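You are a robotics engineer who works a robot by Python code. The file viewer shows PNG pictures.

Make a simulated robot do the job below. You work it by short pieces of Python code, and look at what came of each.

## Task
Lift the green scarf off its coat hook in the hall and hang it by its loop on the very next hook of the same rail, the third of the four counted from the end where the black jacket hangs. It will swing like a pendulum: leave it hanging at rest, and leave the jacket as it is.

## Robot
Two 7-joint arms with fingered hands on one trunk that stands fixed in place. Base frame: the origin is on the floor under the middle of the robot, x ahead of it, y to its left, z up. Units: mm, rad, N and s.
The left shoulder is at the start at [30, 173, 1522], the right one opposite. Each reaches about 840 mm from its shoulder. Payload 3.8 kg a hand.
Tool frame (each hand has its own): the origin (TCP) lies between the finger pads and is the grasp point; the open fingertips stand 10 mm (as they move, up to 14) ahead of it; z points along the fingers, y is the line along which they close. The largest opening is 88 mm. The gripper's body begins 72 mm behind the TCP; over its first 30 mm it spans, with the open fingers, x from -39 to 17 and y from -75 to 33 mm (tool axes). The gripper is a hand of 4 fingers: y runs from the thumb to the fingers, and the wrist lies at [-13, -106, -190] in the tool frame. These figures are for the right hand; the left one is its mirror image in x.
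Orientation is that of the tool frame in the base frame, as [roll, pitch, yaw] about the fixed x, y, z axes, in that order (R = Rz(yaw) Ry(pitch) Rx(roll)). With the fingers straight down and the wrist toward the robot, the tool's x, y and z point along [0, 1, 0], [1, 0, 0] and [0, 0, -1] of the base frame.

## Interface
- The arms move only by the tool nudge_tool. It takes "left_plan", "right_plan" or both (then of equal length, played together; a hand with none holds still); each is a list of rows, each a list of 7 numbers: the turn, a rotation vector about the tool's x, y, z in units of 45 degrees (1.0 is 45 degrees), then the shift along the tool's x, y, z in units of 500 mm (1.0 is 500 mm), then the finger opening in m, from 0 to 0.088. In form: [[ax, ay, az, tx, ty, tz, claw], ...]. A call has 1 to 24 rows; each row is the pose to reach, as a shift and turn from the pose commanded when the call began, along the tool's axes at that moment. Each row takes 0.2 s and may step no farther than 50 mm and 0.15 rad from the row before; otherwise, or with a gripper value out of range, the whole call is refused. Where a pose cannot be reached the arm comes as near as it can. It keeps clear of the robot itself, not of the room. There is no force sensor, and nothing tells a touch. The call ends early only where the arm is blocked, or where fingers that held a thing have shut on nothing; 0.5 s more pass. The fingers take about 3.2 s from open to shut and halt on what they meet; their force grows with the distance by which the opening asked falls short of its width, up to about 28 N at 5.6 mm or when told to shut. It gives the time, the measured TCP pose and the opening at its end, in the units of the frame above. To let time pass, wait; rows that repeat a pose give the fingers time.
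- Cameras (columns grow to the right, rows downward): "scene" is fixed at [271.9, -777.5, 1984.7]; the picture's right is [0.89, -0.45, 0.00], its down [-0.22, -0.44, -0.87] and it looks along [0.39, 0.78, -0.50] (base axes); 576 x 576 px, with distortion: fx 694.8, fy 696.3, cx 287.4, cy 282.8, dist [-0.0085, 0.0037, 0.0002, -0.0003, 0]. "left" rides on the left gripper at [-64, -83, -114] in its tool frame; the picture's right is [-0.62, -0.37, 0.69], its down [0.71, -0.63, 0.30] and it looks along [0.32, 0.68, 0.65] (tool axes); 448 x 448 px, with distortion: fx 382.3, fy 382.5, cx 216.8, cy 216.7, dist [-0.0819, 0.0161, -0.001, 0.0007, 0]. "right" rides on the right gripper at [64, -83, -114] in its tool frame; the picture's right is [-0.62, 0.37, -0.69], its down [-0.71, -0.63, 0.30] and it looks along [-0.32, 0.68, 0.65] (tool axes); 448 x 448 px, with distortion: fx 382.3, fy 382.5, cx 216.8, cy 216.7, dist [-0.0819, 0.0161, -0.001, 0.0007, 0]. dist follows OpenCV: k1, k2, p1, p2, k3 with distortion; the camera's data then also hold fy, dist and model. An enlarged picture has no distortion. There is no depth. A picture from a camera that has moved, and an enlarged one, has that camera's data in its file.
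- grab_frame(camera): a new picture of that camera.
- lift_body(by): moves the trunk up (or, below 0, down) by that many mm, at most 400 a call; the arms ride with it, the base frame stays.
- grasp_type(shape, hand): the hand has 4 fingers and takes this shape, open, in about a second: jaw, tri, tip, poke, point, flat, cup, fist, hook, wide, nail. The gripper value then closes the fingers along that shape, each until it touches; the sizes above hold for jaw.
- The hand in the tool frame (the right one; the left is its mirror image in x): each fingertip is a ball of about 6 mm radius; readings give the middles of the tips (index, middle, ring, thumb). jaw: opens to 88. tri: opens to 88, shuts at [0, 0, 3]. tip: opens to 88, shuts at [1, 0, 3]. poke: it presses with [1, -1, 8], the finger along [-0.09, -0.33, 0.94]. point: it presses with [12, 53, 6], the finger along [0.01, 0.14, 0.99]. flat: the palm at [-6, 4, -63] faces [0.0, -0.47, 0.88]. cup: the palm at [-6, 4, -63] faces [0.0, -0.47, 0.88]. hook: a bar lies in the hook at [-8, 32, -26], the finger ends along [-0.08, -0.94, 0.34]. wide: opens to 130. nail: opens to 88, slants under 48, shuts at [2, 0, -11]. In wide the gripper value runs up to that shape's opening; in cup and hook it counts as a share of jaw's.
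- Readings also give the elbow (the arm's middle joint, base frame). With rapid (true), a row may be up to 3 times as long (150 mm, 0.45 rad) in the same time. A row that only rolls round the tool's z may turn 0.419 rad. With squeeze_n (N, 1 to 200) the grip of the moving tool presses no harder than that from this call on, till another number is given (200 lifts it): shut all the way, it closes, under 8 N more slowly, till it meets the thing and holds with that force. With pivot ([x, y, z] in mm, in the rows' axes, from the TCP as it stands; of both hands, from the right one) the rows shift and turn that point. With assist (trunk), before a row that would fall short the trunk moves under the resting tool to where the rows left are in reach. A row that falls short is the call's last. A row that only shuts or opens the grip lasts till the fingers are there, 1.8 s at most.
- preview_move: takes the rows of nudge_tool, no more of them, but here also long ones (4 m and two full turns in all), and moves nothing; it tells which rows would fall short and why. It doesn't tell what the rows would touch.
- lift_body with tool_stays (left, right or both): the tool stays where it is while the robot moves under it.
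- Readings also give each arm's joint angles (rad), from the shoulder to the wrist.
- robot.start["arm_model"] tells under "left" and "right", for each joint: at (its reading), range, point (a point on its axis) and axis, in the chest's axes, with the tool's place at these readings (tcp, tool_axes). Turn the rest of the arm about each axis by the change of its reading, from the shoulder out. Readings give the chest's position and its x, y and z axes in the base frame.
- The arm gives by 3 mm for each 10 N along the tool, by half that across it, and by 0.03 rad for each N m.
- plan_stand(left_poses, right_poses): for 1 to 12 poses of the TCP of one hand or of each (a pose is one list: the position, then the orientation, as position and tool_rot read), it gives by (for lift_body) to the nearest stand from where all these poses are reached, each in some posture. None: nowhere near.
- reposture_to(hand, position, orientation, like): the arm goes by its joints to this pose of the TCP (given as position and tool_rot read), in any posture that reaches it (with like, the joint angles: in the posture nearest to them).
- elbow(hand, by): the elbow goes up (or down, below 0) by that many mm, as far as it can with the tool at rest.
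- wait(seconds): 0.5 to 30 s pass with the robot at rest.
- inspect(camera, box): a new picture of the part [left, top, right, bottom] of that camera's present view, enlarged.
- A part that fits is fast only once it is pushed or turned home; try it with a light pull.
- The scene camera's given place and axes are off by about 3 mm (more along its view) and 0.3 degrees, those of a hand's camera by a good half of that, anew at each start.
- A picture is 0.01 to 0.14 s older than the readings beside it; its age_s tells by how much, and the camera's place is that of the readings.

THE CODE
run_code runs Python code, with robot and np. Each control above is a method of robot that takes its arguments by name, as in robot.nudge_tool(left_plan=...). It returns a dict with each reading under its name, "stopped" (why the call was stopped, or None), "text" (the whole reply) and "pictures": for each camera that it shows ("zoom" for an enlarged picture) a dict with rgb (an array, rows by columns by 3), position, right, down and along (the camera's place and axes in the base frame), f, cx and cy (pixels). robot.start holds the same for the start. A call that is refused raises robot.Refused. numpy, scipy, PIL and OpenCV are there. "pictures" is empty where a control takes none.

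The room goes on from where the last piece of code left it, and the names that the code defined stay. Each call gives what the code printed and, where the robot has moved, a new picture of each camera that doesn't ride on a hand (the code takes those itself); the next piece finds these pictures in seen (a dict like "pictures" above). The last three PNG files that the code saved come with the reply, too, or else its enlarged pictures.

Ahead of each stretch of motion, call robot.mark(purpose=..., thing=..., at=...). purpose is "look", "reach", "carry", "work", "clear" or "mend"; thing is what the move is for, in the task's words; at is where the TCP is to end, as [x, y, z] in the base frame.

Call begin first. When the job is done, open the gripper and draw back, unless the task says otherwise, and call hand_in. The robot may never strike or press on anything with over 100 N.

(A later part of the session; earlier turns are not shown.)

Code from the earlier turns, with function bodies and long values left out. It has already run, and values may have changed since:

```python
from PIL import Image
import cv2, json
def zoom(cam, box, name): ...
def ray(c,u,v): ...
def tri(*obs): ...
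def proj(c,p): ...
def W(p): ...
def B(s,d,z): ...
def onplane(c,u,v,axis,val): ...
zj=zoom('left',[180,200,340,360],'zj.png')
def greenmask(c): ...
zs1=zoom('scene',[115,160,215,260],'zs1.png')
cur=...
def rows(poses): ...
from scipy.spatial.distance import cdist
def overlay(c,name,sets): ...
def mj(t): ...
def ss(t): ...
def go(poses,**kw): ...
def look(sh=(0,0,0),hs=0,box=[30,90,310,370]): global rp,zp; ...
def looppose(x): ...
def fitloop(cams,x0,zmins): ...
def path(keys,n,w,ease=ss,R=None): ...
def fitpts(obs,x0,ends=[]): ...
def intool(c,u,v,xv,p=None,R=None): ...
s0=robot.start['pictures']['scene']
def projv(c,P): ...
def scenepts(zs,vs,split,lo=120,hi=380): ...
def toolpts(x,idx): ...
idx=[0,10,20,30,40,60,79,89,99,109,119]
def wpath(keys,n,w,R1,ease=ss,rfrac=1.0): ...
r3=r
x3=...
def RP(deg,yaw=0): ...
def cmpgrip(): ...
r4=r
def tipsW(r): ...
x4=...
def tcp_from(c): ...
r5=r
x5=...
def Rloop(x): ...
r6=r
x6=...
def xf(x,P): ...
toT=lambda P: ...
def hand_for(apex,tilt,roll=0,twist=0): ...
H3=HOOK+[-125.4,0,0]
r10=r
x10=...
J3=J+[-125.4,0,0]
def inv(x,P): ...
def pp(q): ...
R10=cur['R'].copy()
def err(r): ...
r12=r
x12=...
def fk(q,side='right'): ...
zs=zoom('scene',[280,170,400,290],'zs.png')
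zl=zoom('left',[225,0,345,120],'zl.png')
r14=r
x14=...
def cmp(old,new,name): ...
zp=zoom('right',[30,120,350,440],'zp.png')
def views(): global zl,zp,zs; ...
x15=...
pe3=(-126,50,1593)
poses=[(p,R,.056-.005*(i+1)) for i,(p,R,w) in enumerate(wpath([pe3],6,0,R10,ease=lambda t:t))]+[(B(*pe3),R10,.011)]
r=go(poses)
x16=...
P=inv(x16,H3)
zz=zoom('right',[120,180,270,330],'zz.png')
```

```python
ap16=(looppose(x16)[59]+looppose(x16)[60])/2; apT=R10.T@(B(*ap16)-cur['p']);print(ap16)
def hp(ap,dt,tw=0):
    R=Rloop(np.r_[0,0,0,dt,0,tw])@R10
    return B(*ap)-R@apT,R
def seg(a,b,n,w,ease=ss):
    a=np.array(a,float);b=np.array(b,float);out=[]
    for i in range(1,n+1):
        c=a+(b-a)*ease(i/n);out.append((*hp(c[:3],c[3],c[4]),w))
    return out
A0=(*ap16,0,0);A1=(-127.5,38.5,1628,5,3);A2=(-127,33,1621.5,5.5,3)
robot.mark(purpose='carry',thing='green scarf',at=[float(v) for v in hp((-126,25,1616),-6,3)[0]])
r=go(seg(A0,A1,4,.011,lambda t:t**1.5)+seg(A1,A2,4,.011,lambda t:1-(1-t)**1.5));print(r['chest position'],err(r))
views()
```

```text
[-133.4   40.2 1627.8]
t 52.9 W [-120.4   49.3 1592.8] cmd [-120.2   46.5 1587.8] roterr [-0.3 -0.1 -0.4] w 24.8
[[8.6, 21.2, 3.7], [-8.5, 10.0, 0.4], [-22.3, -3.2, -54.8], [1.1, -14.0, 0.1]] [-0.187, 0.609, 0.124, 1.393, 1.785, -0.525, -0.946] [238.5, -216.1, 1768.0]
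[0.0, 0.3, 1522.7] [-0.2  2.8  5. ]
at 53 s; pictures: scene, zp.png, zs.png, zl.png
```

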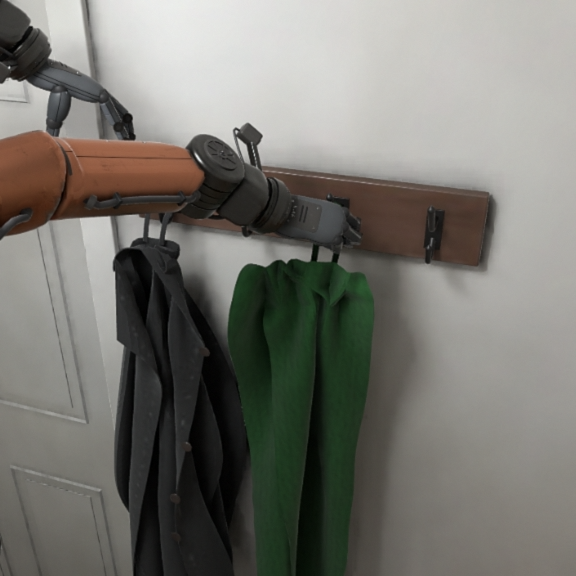

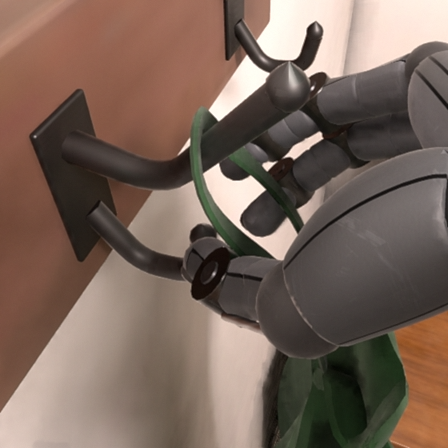

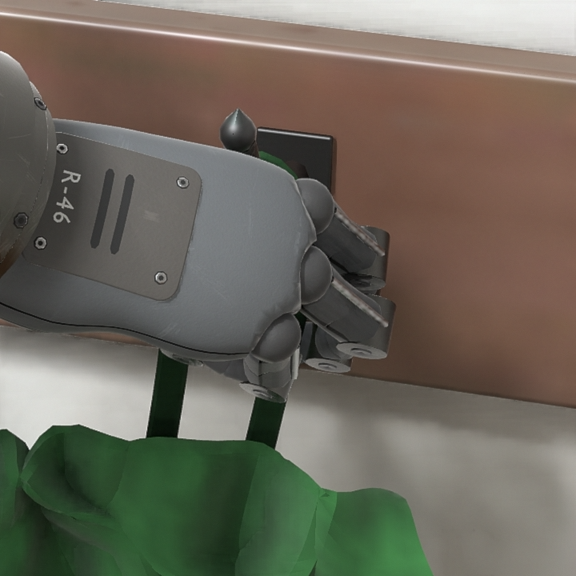

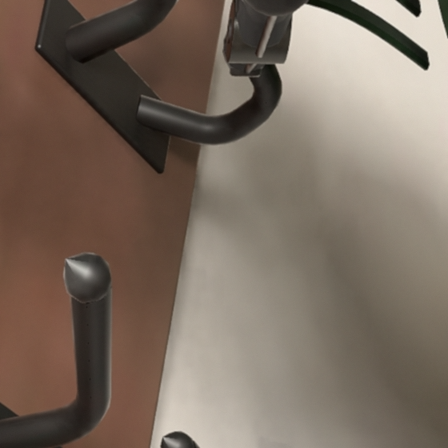

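```python
r17=r;zp17=zp;zs17=zs;zl17=zl
x17=fitpts([(zs,'L',[(171,370),(167,400),(163,430),(272,160)]),(zs,'R',[(268,412),(263,438)]),(zp,'L',[(197,135),(197,170),(210,207),(235,238),(255,253)]),(zp,'R',[(243,160),(265,180),(285,203),(297,222)]),(zl,'L',[(335,12),(360,24),(390,39)]),(zl,'R',[(412,3)])],x16,[(zl,0,(428,62)),(zl,119,(419,8))])
print(x17);print(np.c_[looppose(x17)[idx],toolpts(x17,idx)]);print(tipsW(r),inv(x17,tipsW(r)))
P=inv(x17,H3);print([P[i] for i in (30,40,45,50,55,60)],inv(x17,J3[-1]),cdist(looppose(x17),H3).min())
zz=zoom('right',[120,170,270,320],'zz.png')
Image.fromarray(np.clip(zz['rgb']*1.5,0,255).astype(np.uint8)).save('zz.png')
# jacket loop shape
zjj=zoom('left',[195,215,305,325],'zjj.png')
for n,a,b in [('footL',(176,469),(333,256)),('footR',(266,488),(351,170)),('apex',(278,157),(90,147)),('ball',(195,82),(105,108)),('Jball',(262,290),(197,168))]:
    p,e=tri((zs1,*a),(zj,*b));print(n,W(p),e)
Image.fromarray(np.clip(zjj['rgb']*1.8,0,255).astype(np.uint8)).save('zjj.png')
```

```text
rms 0.78
[-124.    24.    19.5   10.     9.4  -14.1]
[[-139.3   83.4 1566.6  -42.7  -18.    -7.8]
 [-138.1   79.  1580.4  -29.6  -16.7  -13.9]
 [-137.7   73.5 1593.8  -16.   -16.4  -18.9]
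 [-138.3   65.6 1605.9   -1.8  -17.2  -21.4]
 [-138.7   56.  1616.7   12.7  -17.8  -21.7]
 [-123.1   39.5 1630.3   34.1   -2.6  -18.4]
 [-109.1   48.9 1611.1   13.8   11.5  -11.8]
 [-109.    58.6 1600.3   -0.7   11.8  -11.6]
 [-110.3   67.  1588.6  -15.    10.7   -9.8]
 [-112.2   72.9 1575.5  -28.6    8.8   -5.3]
 [-114.1   77.4 1561.8  -41.7    7.     0.6]]
[[ -99.    41.5 1596.8]
 [-110.5   55.1 1586.4]
 [-125.7  104.5 1613.7]
 [-134.4   48.  1593.4]] [[  29.4   25.8 1585.9]
 [  17.2   34.3 1571.6]
 [ -13.5   81.7 1586.6]
 [  -5.3   22.5 1576.5]]
[array([   4.4,   10. , 1596.8]), array([   1.6,   17.2, 1603.1]), array([   0.2,   20.8, 1606.2]), array([  -1.2,   24.4, 1609.3]), array([  -2.6,   28. , 1612.5]), array([  -4. ,   31.5, 1615.6])] [   5.8   17.  1574.9] 5.350261734652205
footL [-392.8   61.4 1546.7] [0.1, 0.1]
footR [-366.8   64.1 1546.8] [0.0, 0.0]
apex [-377.2   24.  1616.3] [0.0, 0.0]
ball [-375.7   62.5 1649.8] [0.1, 0.1]
Jball [-376.3   39.6 1587.8] [0.1, 0.1]
at 53 s; pictures: zz.png, zjj.png
```

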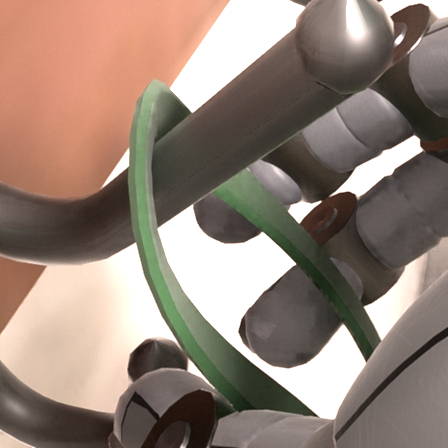

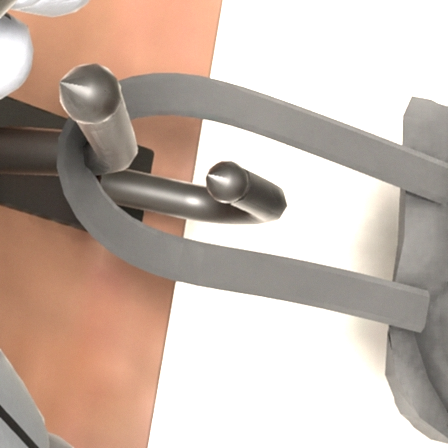

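```python
R17=cur['R'].copy()
pt=(-122,59,1591)
robot.mark(purpose='work',thing="green scarf's loop",at=[float(v) for v in B(*pt)])
r=go(wpath([(-121,51,1590.5),pt],5,.011,R17));print(r['chest position'],err(r))
views()
```

```text
t 54.4 W [-125.2   50.8 1593. ] cmd [-122.   59. 1591.] roterr [-0.  -0.6 -0.5] w 24.7
[[7.0, 22.8, 3.7], [-8.2, 12.4, 1.0], [-22.3, -3.2, -54.8], [3.2, -10.9, 0.1]] [-0.182, 0.585, 0.131, 1.422, 1.792, -0.525, -0.955] [234.4, -220.0, 1768.0]
[2.1, 2.0, 1522.1] [-3.2 -8.2  2. ]
at 54 s; pictures: scene, zp.png, zs.png, zl.png
```

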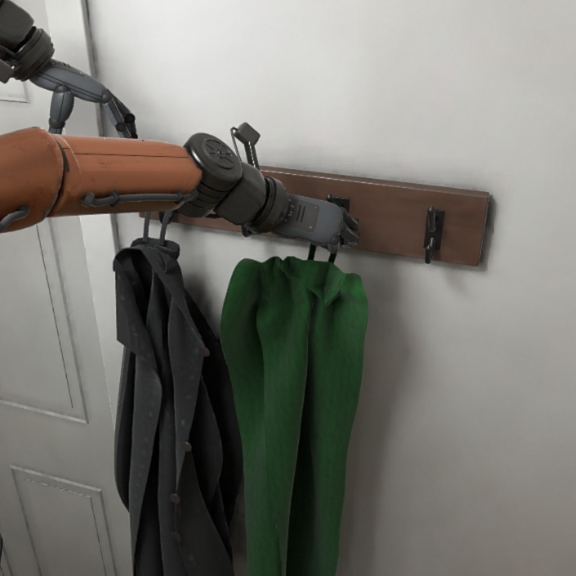

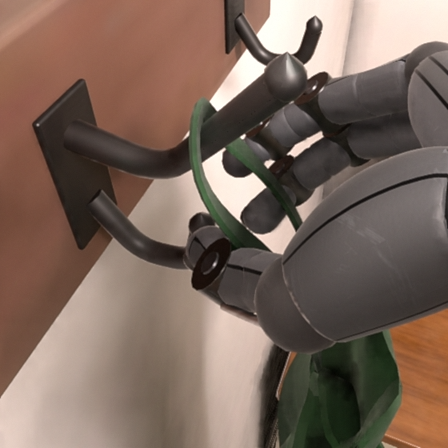

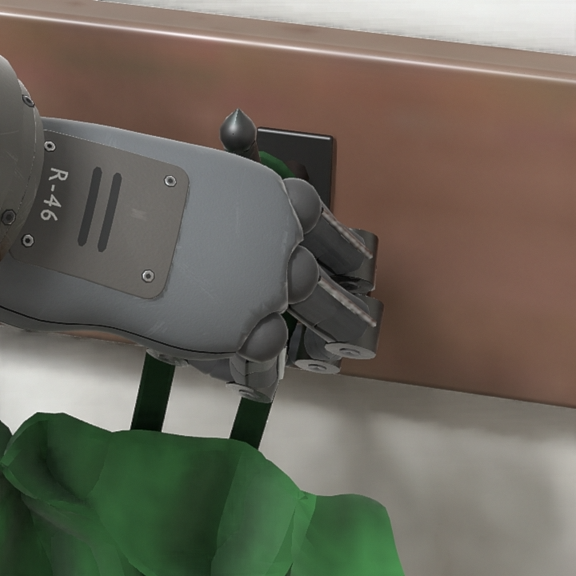

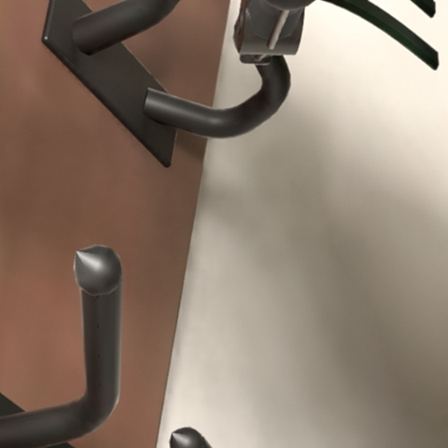

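```python
p0=B(-124,51.5,1591.5)
robot.mark(purpose='clear',thing='green scarf',at=[float(v) for v in p0-R17[:,2]*24])
r=go([(p0-R17[:,2]*b,R17,w) for b,w in [(1,.022),(0.5,.028),(2,.034),(5,.039),(9,.044),(14,.049),(19,.054),(22.5,.058),(24,.060)]]);print(r['chest position'],err(r))
r=robot.wait(seconds=2.0);print(r['time'],r['right_fingertips'])
views()
```

```text
t 56.7 W [-126.5   68.5 1607.9] cmd [-124.6   69.1 1607.8] roterr [ 0.2  0.  -0.2] w 59.2
[[6.9, 35.8, 2.8], [-8.2, 36.9, 3.9], [-20.6, -5.3, -46.7], [0.4, -36.0, 3.0]] [-0.164, 0.527, 0.147, 1.461, 1.82, -0.525, -0.976] [220.8, -231.1, 1781.0]
[0.9, -0.1, 1522.5] [-1.9 -0.6  0.1]
58.7 [[6.9, 35.8, 2.8], [-8.2, 36.9, 3.9], [-20.6, -5.3, -46.7], [0.4, -36.0, 3.0]]
at 59 s; pictures: scene, zp.png, zs.png, zl.png
```

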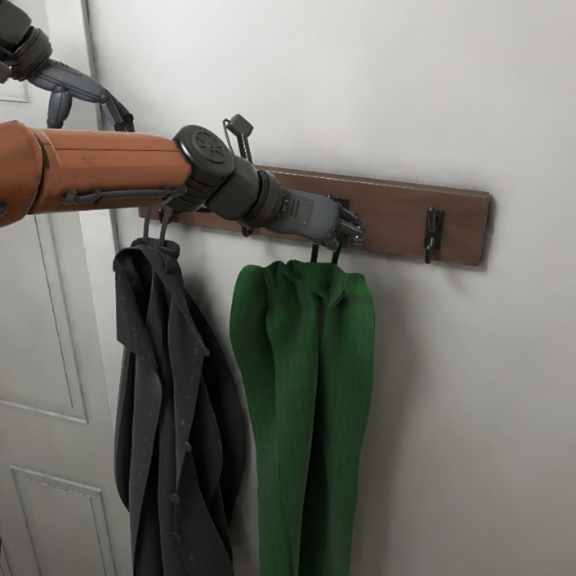

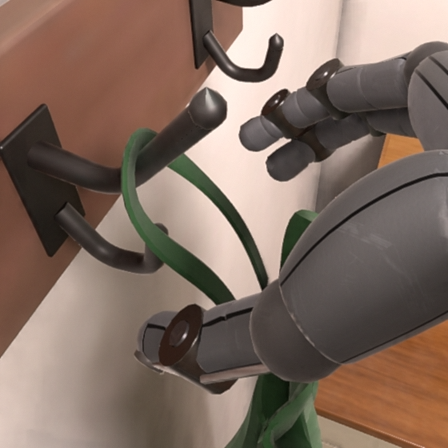

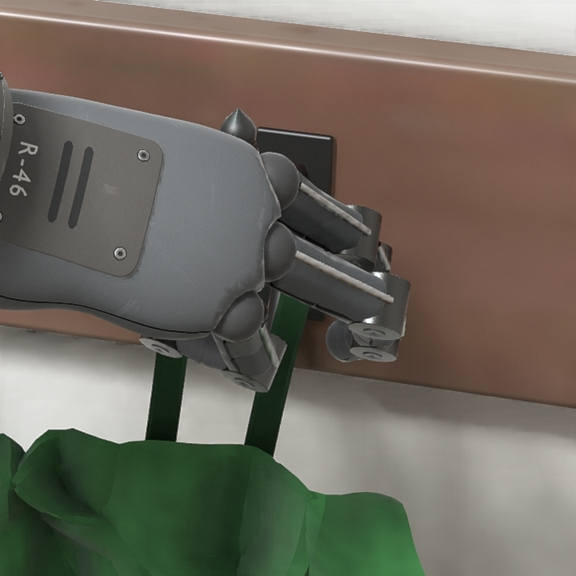

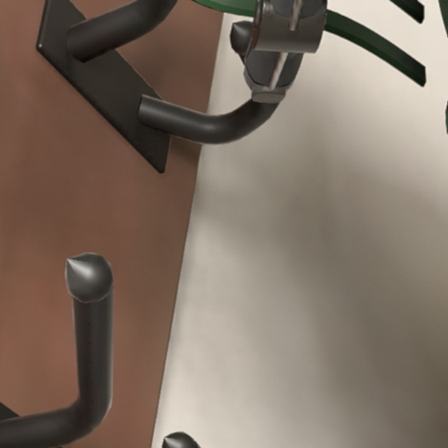

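```python
r19=r;zp19=zp;zs19=zs;zl19=zl
x19=fitpts([(zs,'L',[(169,365),(165,400),(161,435)]),(zs,'R',[(288,320),(271,392),(261,438)]),(zp,'L',[(128,170),(135,208),(155,238),(190,266),(220,293)]),(zp,'R',[(185,168),(215,195),(243,233),(261,272)]),(zl,'L',[(235,6),(345,27),(385,48)]),(zl,'R',[(408,3)])],x17,[(zl,0,(425,76)),(zl,119,(423,16))])
print(x19);print(np.c_[looppose(x19)[idx],toolpts(x19,idx)]);print(tipsW(r),inv(x19,tipsW(r)))
P=inv(x19,H3);print([P[i] for i in (30,40,45,50,55,60)],inv(x19,J3[-1]),cdist(looppose(x19),H3).min())
overlay(zp,'o1.png',[(looppose(x19),(255,255,0)),(H3,(255,0,0)),(J3,(255,0,0))])
zjk=zoom('scene',[80,216,440,576],'zjk.png')
sc=robot.grab_frame(camera='scene')['pictures']['scene']
Image.fromarray(np.hstack([s0['rgb'][150:,90:300],sc['rgb'][150:,90:300]])).resize((840,852)).save('jk.png')
```

```text
rms 0.29
[-125.6   23.4   16.8   10.6    6.   -11.8]
[[-139.7   82.6 1563.1  -42.5  -12.8   19.9]
 [-139.2   78.2 1576.9  -29.4  -12.4   13.8]
 [-139.5   72.5 1590.3  -15.7  -12.8    8.9]
 [-140.6   64.5 1602.2   -1.5  -14.2    6.7]
 [-141.4   54.8 1613.    12.9  -15.3    6.5]
 [-126.    38.8 1627.4   34.7   -0.4    8.9]
 [-111.2   48.8 1609.2   14.8   14.7   14.2]
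 [-110.7   58.6 1598.5    0.3   15.4   14.3]
 [-111.6   67.  1586.7  -14.    14.8   16. ]
 [-112.9   72.9 1573.6  -27.7   13.7   20.5]
 [-114.    77.5 1559.9  -40.9   12.7   26.5]]
[[ -90.5   63.1 1611.1]
 [ -89.7   72.6 1599.2]
 [-133.2  116.9 1624.4]
 [-162.4   65.3 1606.1]] [[  32.6   51.  1597.8]
 [  33.    58.3 1584.5]
 [ -21.1   95.9 1596.8]
 [ -37.2   36.9 1586.5]]
[array([   5.3,   11.5, 1599.7]), array([   3.1,   18.8, 1606. ]), array([   2. ,   22.5, 1609.2]), array([   0.9,   26.2, 1612.3]), array([  -0.1,   29.9, 1615.4]), array([  -1.2,   33.6, 1618.6])] [   5.7   18.  1577.6] 4.576967257201696
at 59 s; pictures: o1.png, zjk.png, jk.png
```

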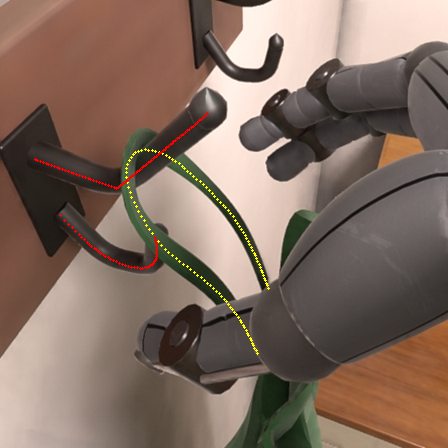

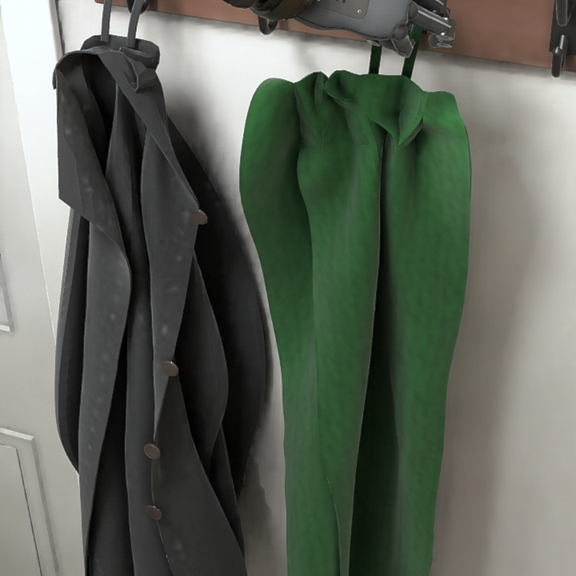

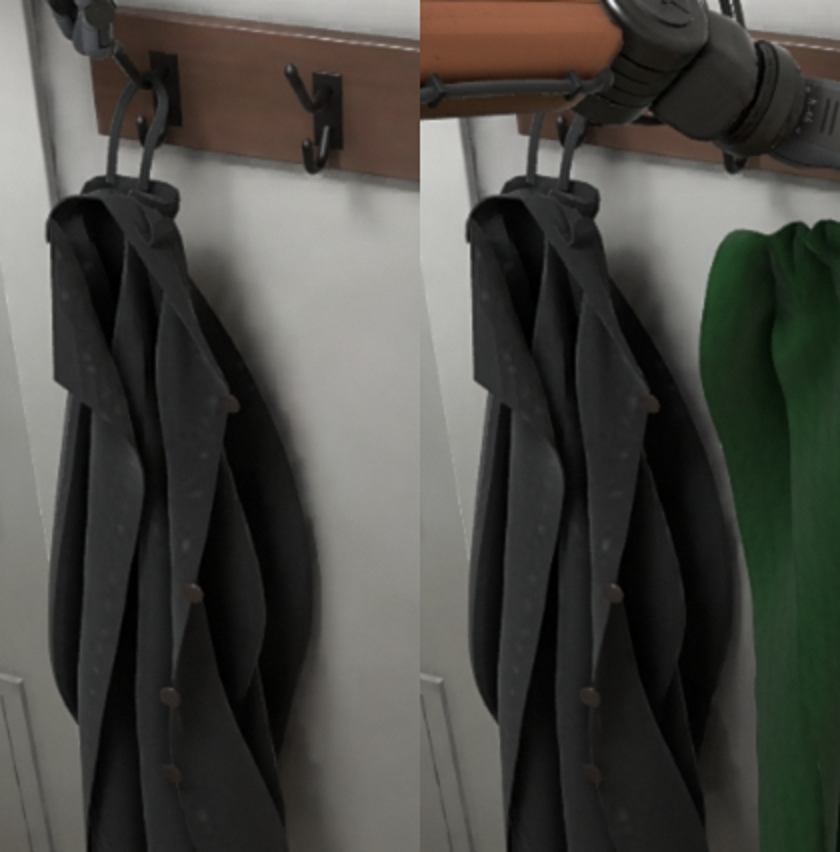

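```python
pb=cur['p'].copy()
def T(x_,z_,y_=0): return pb+R17@np.array([x_,y_,z_])
robot.mark(purpose='work',thing="green scarf's loop",at=[float(v) for v in T(7,14)])
r=go([(T(a,b),R17,w) for a,b,w in [(1,-2,.055),(3,-5,.049),(5,-7,.043),(7,-8,.037),(8,-8,.031),(8,-8,.025),(8,-7.5,.019),(8,-6.5,.018),(8,-4,.018),(8,-1,.018),(7.8,2,.018),(7.6,4.5,.018),(7.5,6,.018)]]);print(r['chest position'],err(r))
views();cmp(zl19,zl,'zl.png');cmp(zs19,zs,'zs.png')
```

```text
t 62.0 W [-125.5   58.2 1610.5] cmd [-124.3   59.6 1609.2] roterr [ 0.2  0.  -0.2] w 18.9
[[7.7, 14.0, 2.0], [-8.7, 15.2, 3.4], [-20.6, -5.3, -46.7], [0.7, -15.9, 2.4]] [-0.169, 0.557, 0.159, 1.417, 1.834, -0.546, -0.997] [225.9, -225.6, 1773.9]
[0.9, -0.2, 1522.5] [-1.2 -1.4  1.3]
at 63 s; pictures: scene, zp.png, zl.png, zs.png
```

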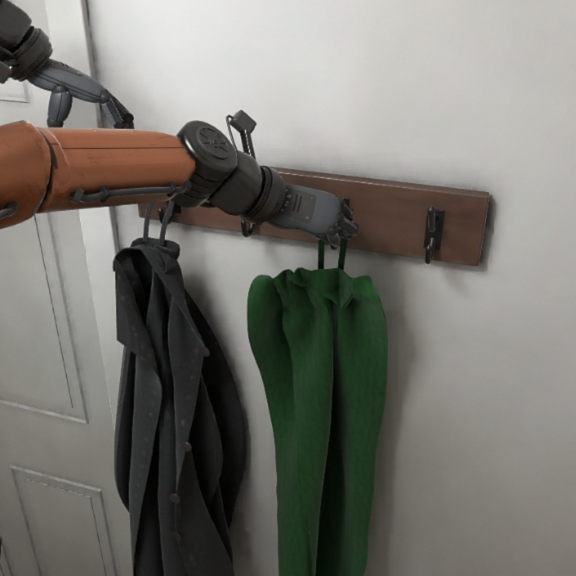

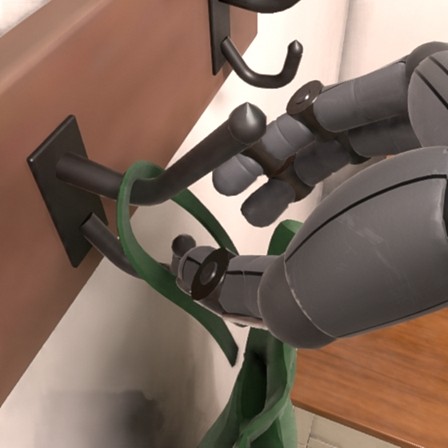

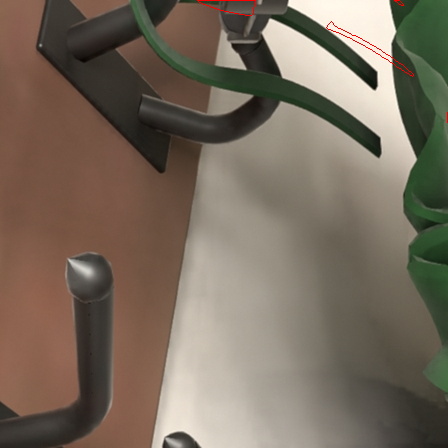

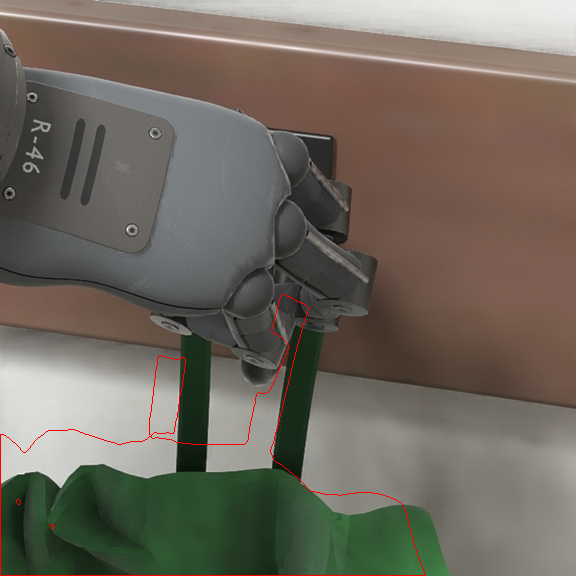

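```python
pf=(-124,210,1635)
robot.mark(purpose='clear',thing='green scarf',at=[float(v) for v in B(*pf)])
n=13
poses=[(p,R,.018+.070*(i+1)/n) for i,(p,R,w) in enumerate(wpath([pf],n,0,R17))]
pv=robot.preview_move(right_plan=rows(poses))['text'];print(pv)
if pv.startswith('every'):
    r=go(poses)
    za=zoom('scene',[200,216,560,576],'za.png')
    r=robot.wait(seconds=1.0);print(r['time'],r['right_width'])
    zb=zoom('scene',[200,216,560,576],'zb.png')
    def edges(c):
        m=cv2.medianBlur(greenmask(c).astype(np.uint8),7)
        return [(int(np.where(m[v])[0].min()),int(np.where(m[v])[0].max())) for v in (250,350,450,560)]
    print(edges(za),edges(zb))
    zs=zoom('scene',[280,170,400,290],'zs.png');zl=zoom('left',[225,0,345,120],'zl.png')
    sc=robot.grab_frame(camera='scene')['pictures']['scene']
    zj2=robot.inspect(camera='left',box=[180,200,340,360])['pictures']['zoom']
    rr=robot.grab_frame(camera='right')['pictures']['right']
    Image.fromarray(np.hstack([zj['rgb'],zj2['rgb'],rr['rgb']])).save('jk.png')
```

```text
every row is in reach
right fingertips at the last pose, as now bent (base frame): [[589.0, -197.0, 1639.0], [582.0, -204.0, 1628.0], [535.0, -220.0, 1652.0], [565.0, -179.0, 1634.0]]
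t 65.9 W [-124.6  209.4 1635.4] cmd [-124.  210. 1635.] roterr [ 0.2  0.  -0.2] w 87.7
[[7.9, 50.0, 2.4], [-7.9, 50.1, 3.3], [-20.6, -5.3, -46.7], [-0.2, -50.0, 1.3]] [0.03, 0.133, 0.155, 1.831, 1.979, -0.37, -1.169] [108.4, -277.4, 1818.5]
66.9 87.7
[(100, 301), (120, 286), (124, 277), (126, 264)] [(100, 301), (120, 286), (124, 276), (126, 264)]
at 67 s; pictures: scene, zs.png, zl.png, jk.png
```

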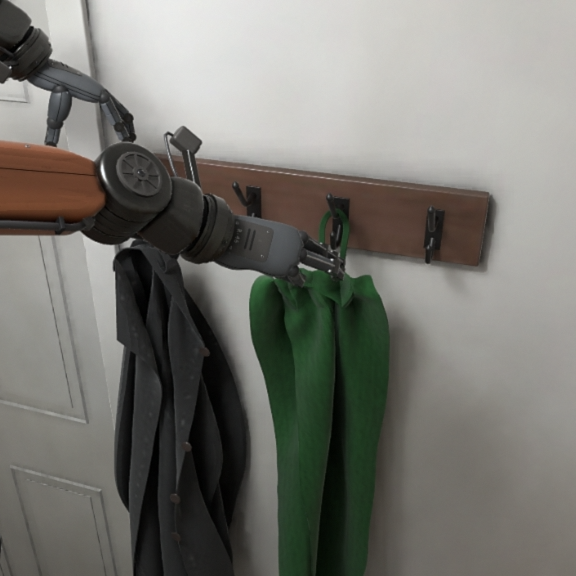

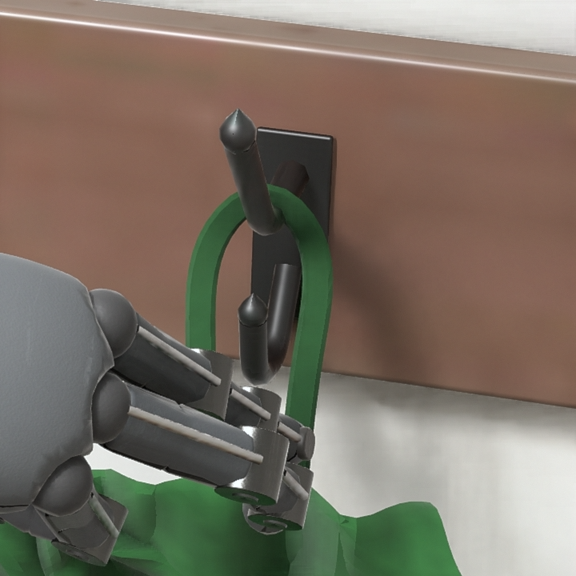

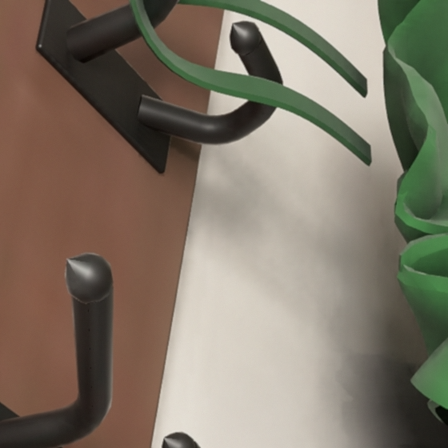

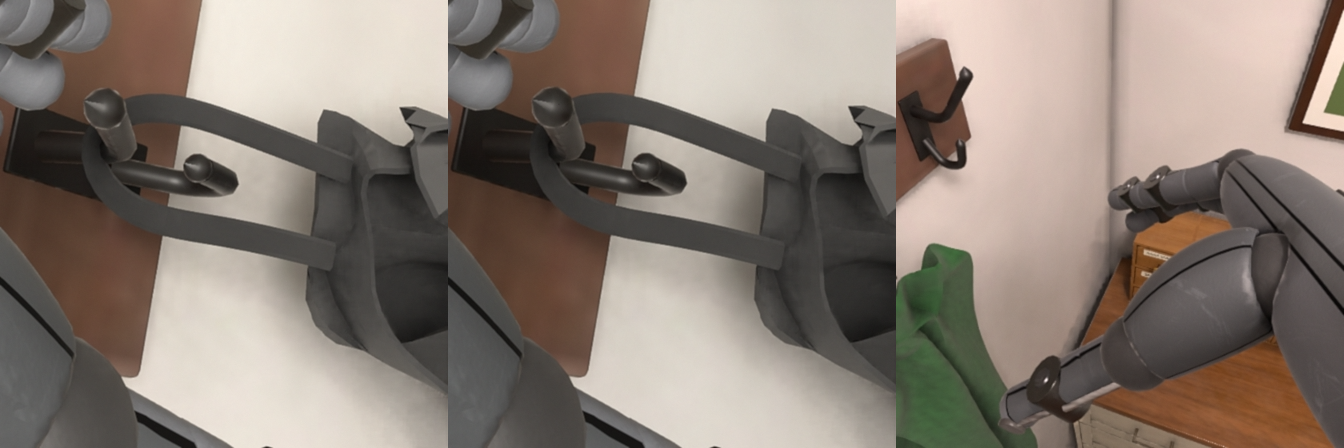

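Request:
hand_in()

```text
Handed in.
```

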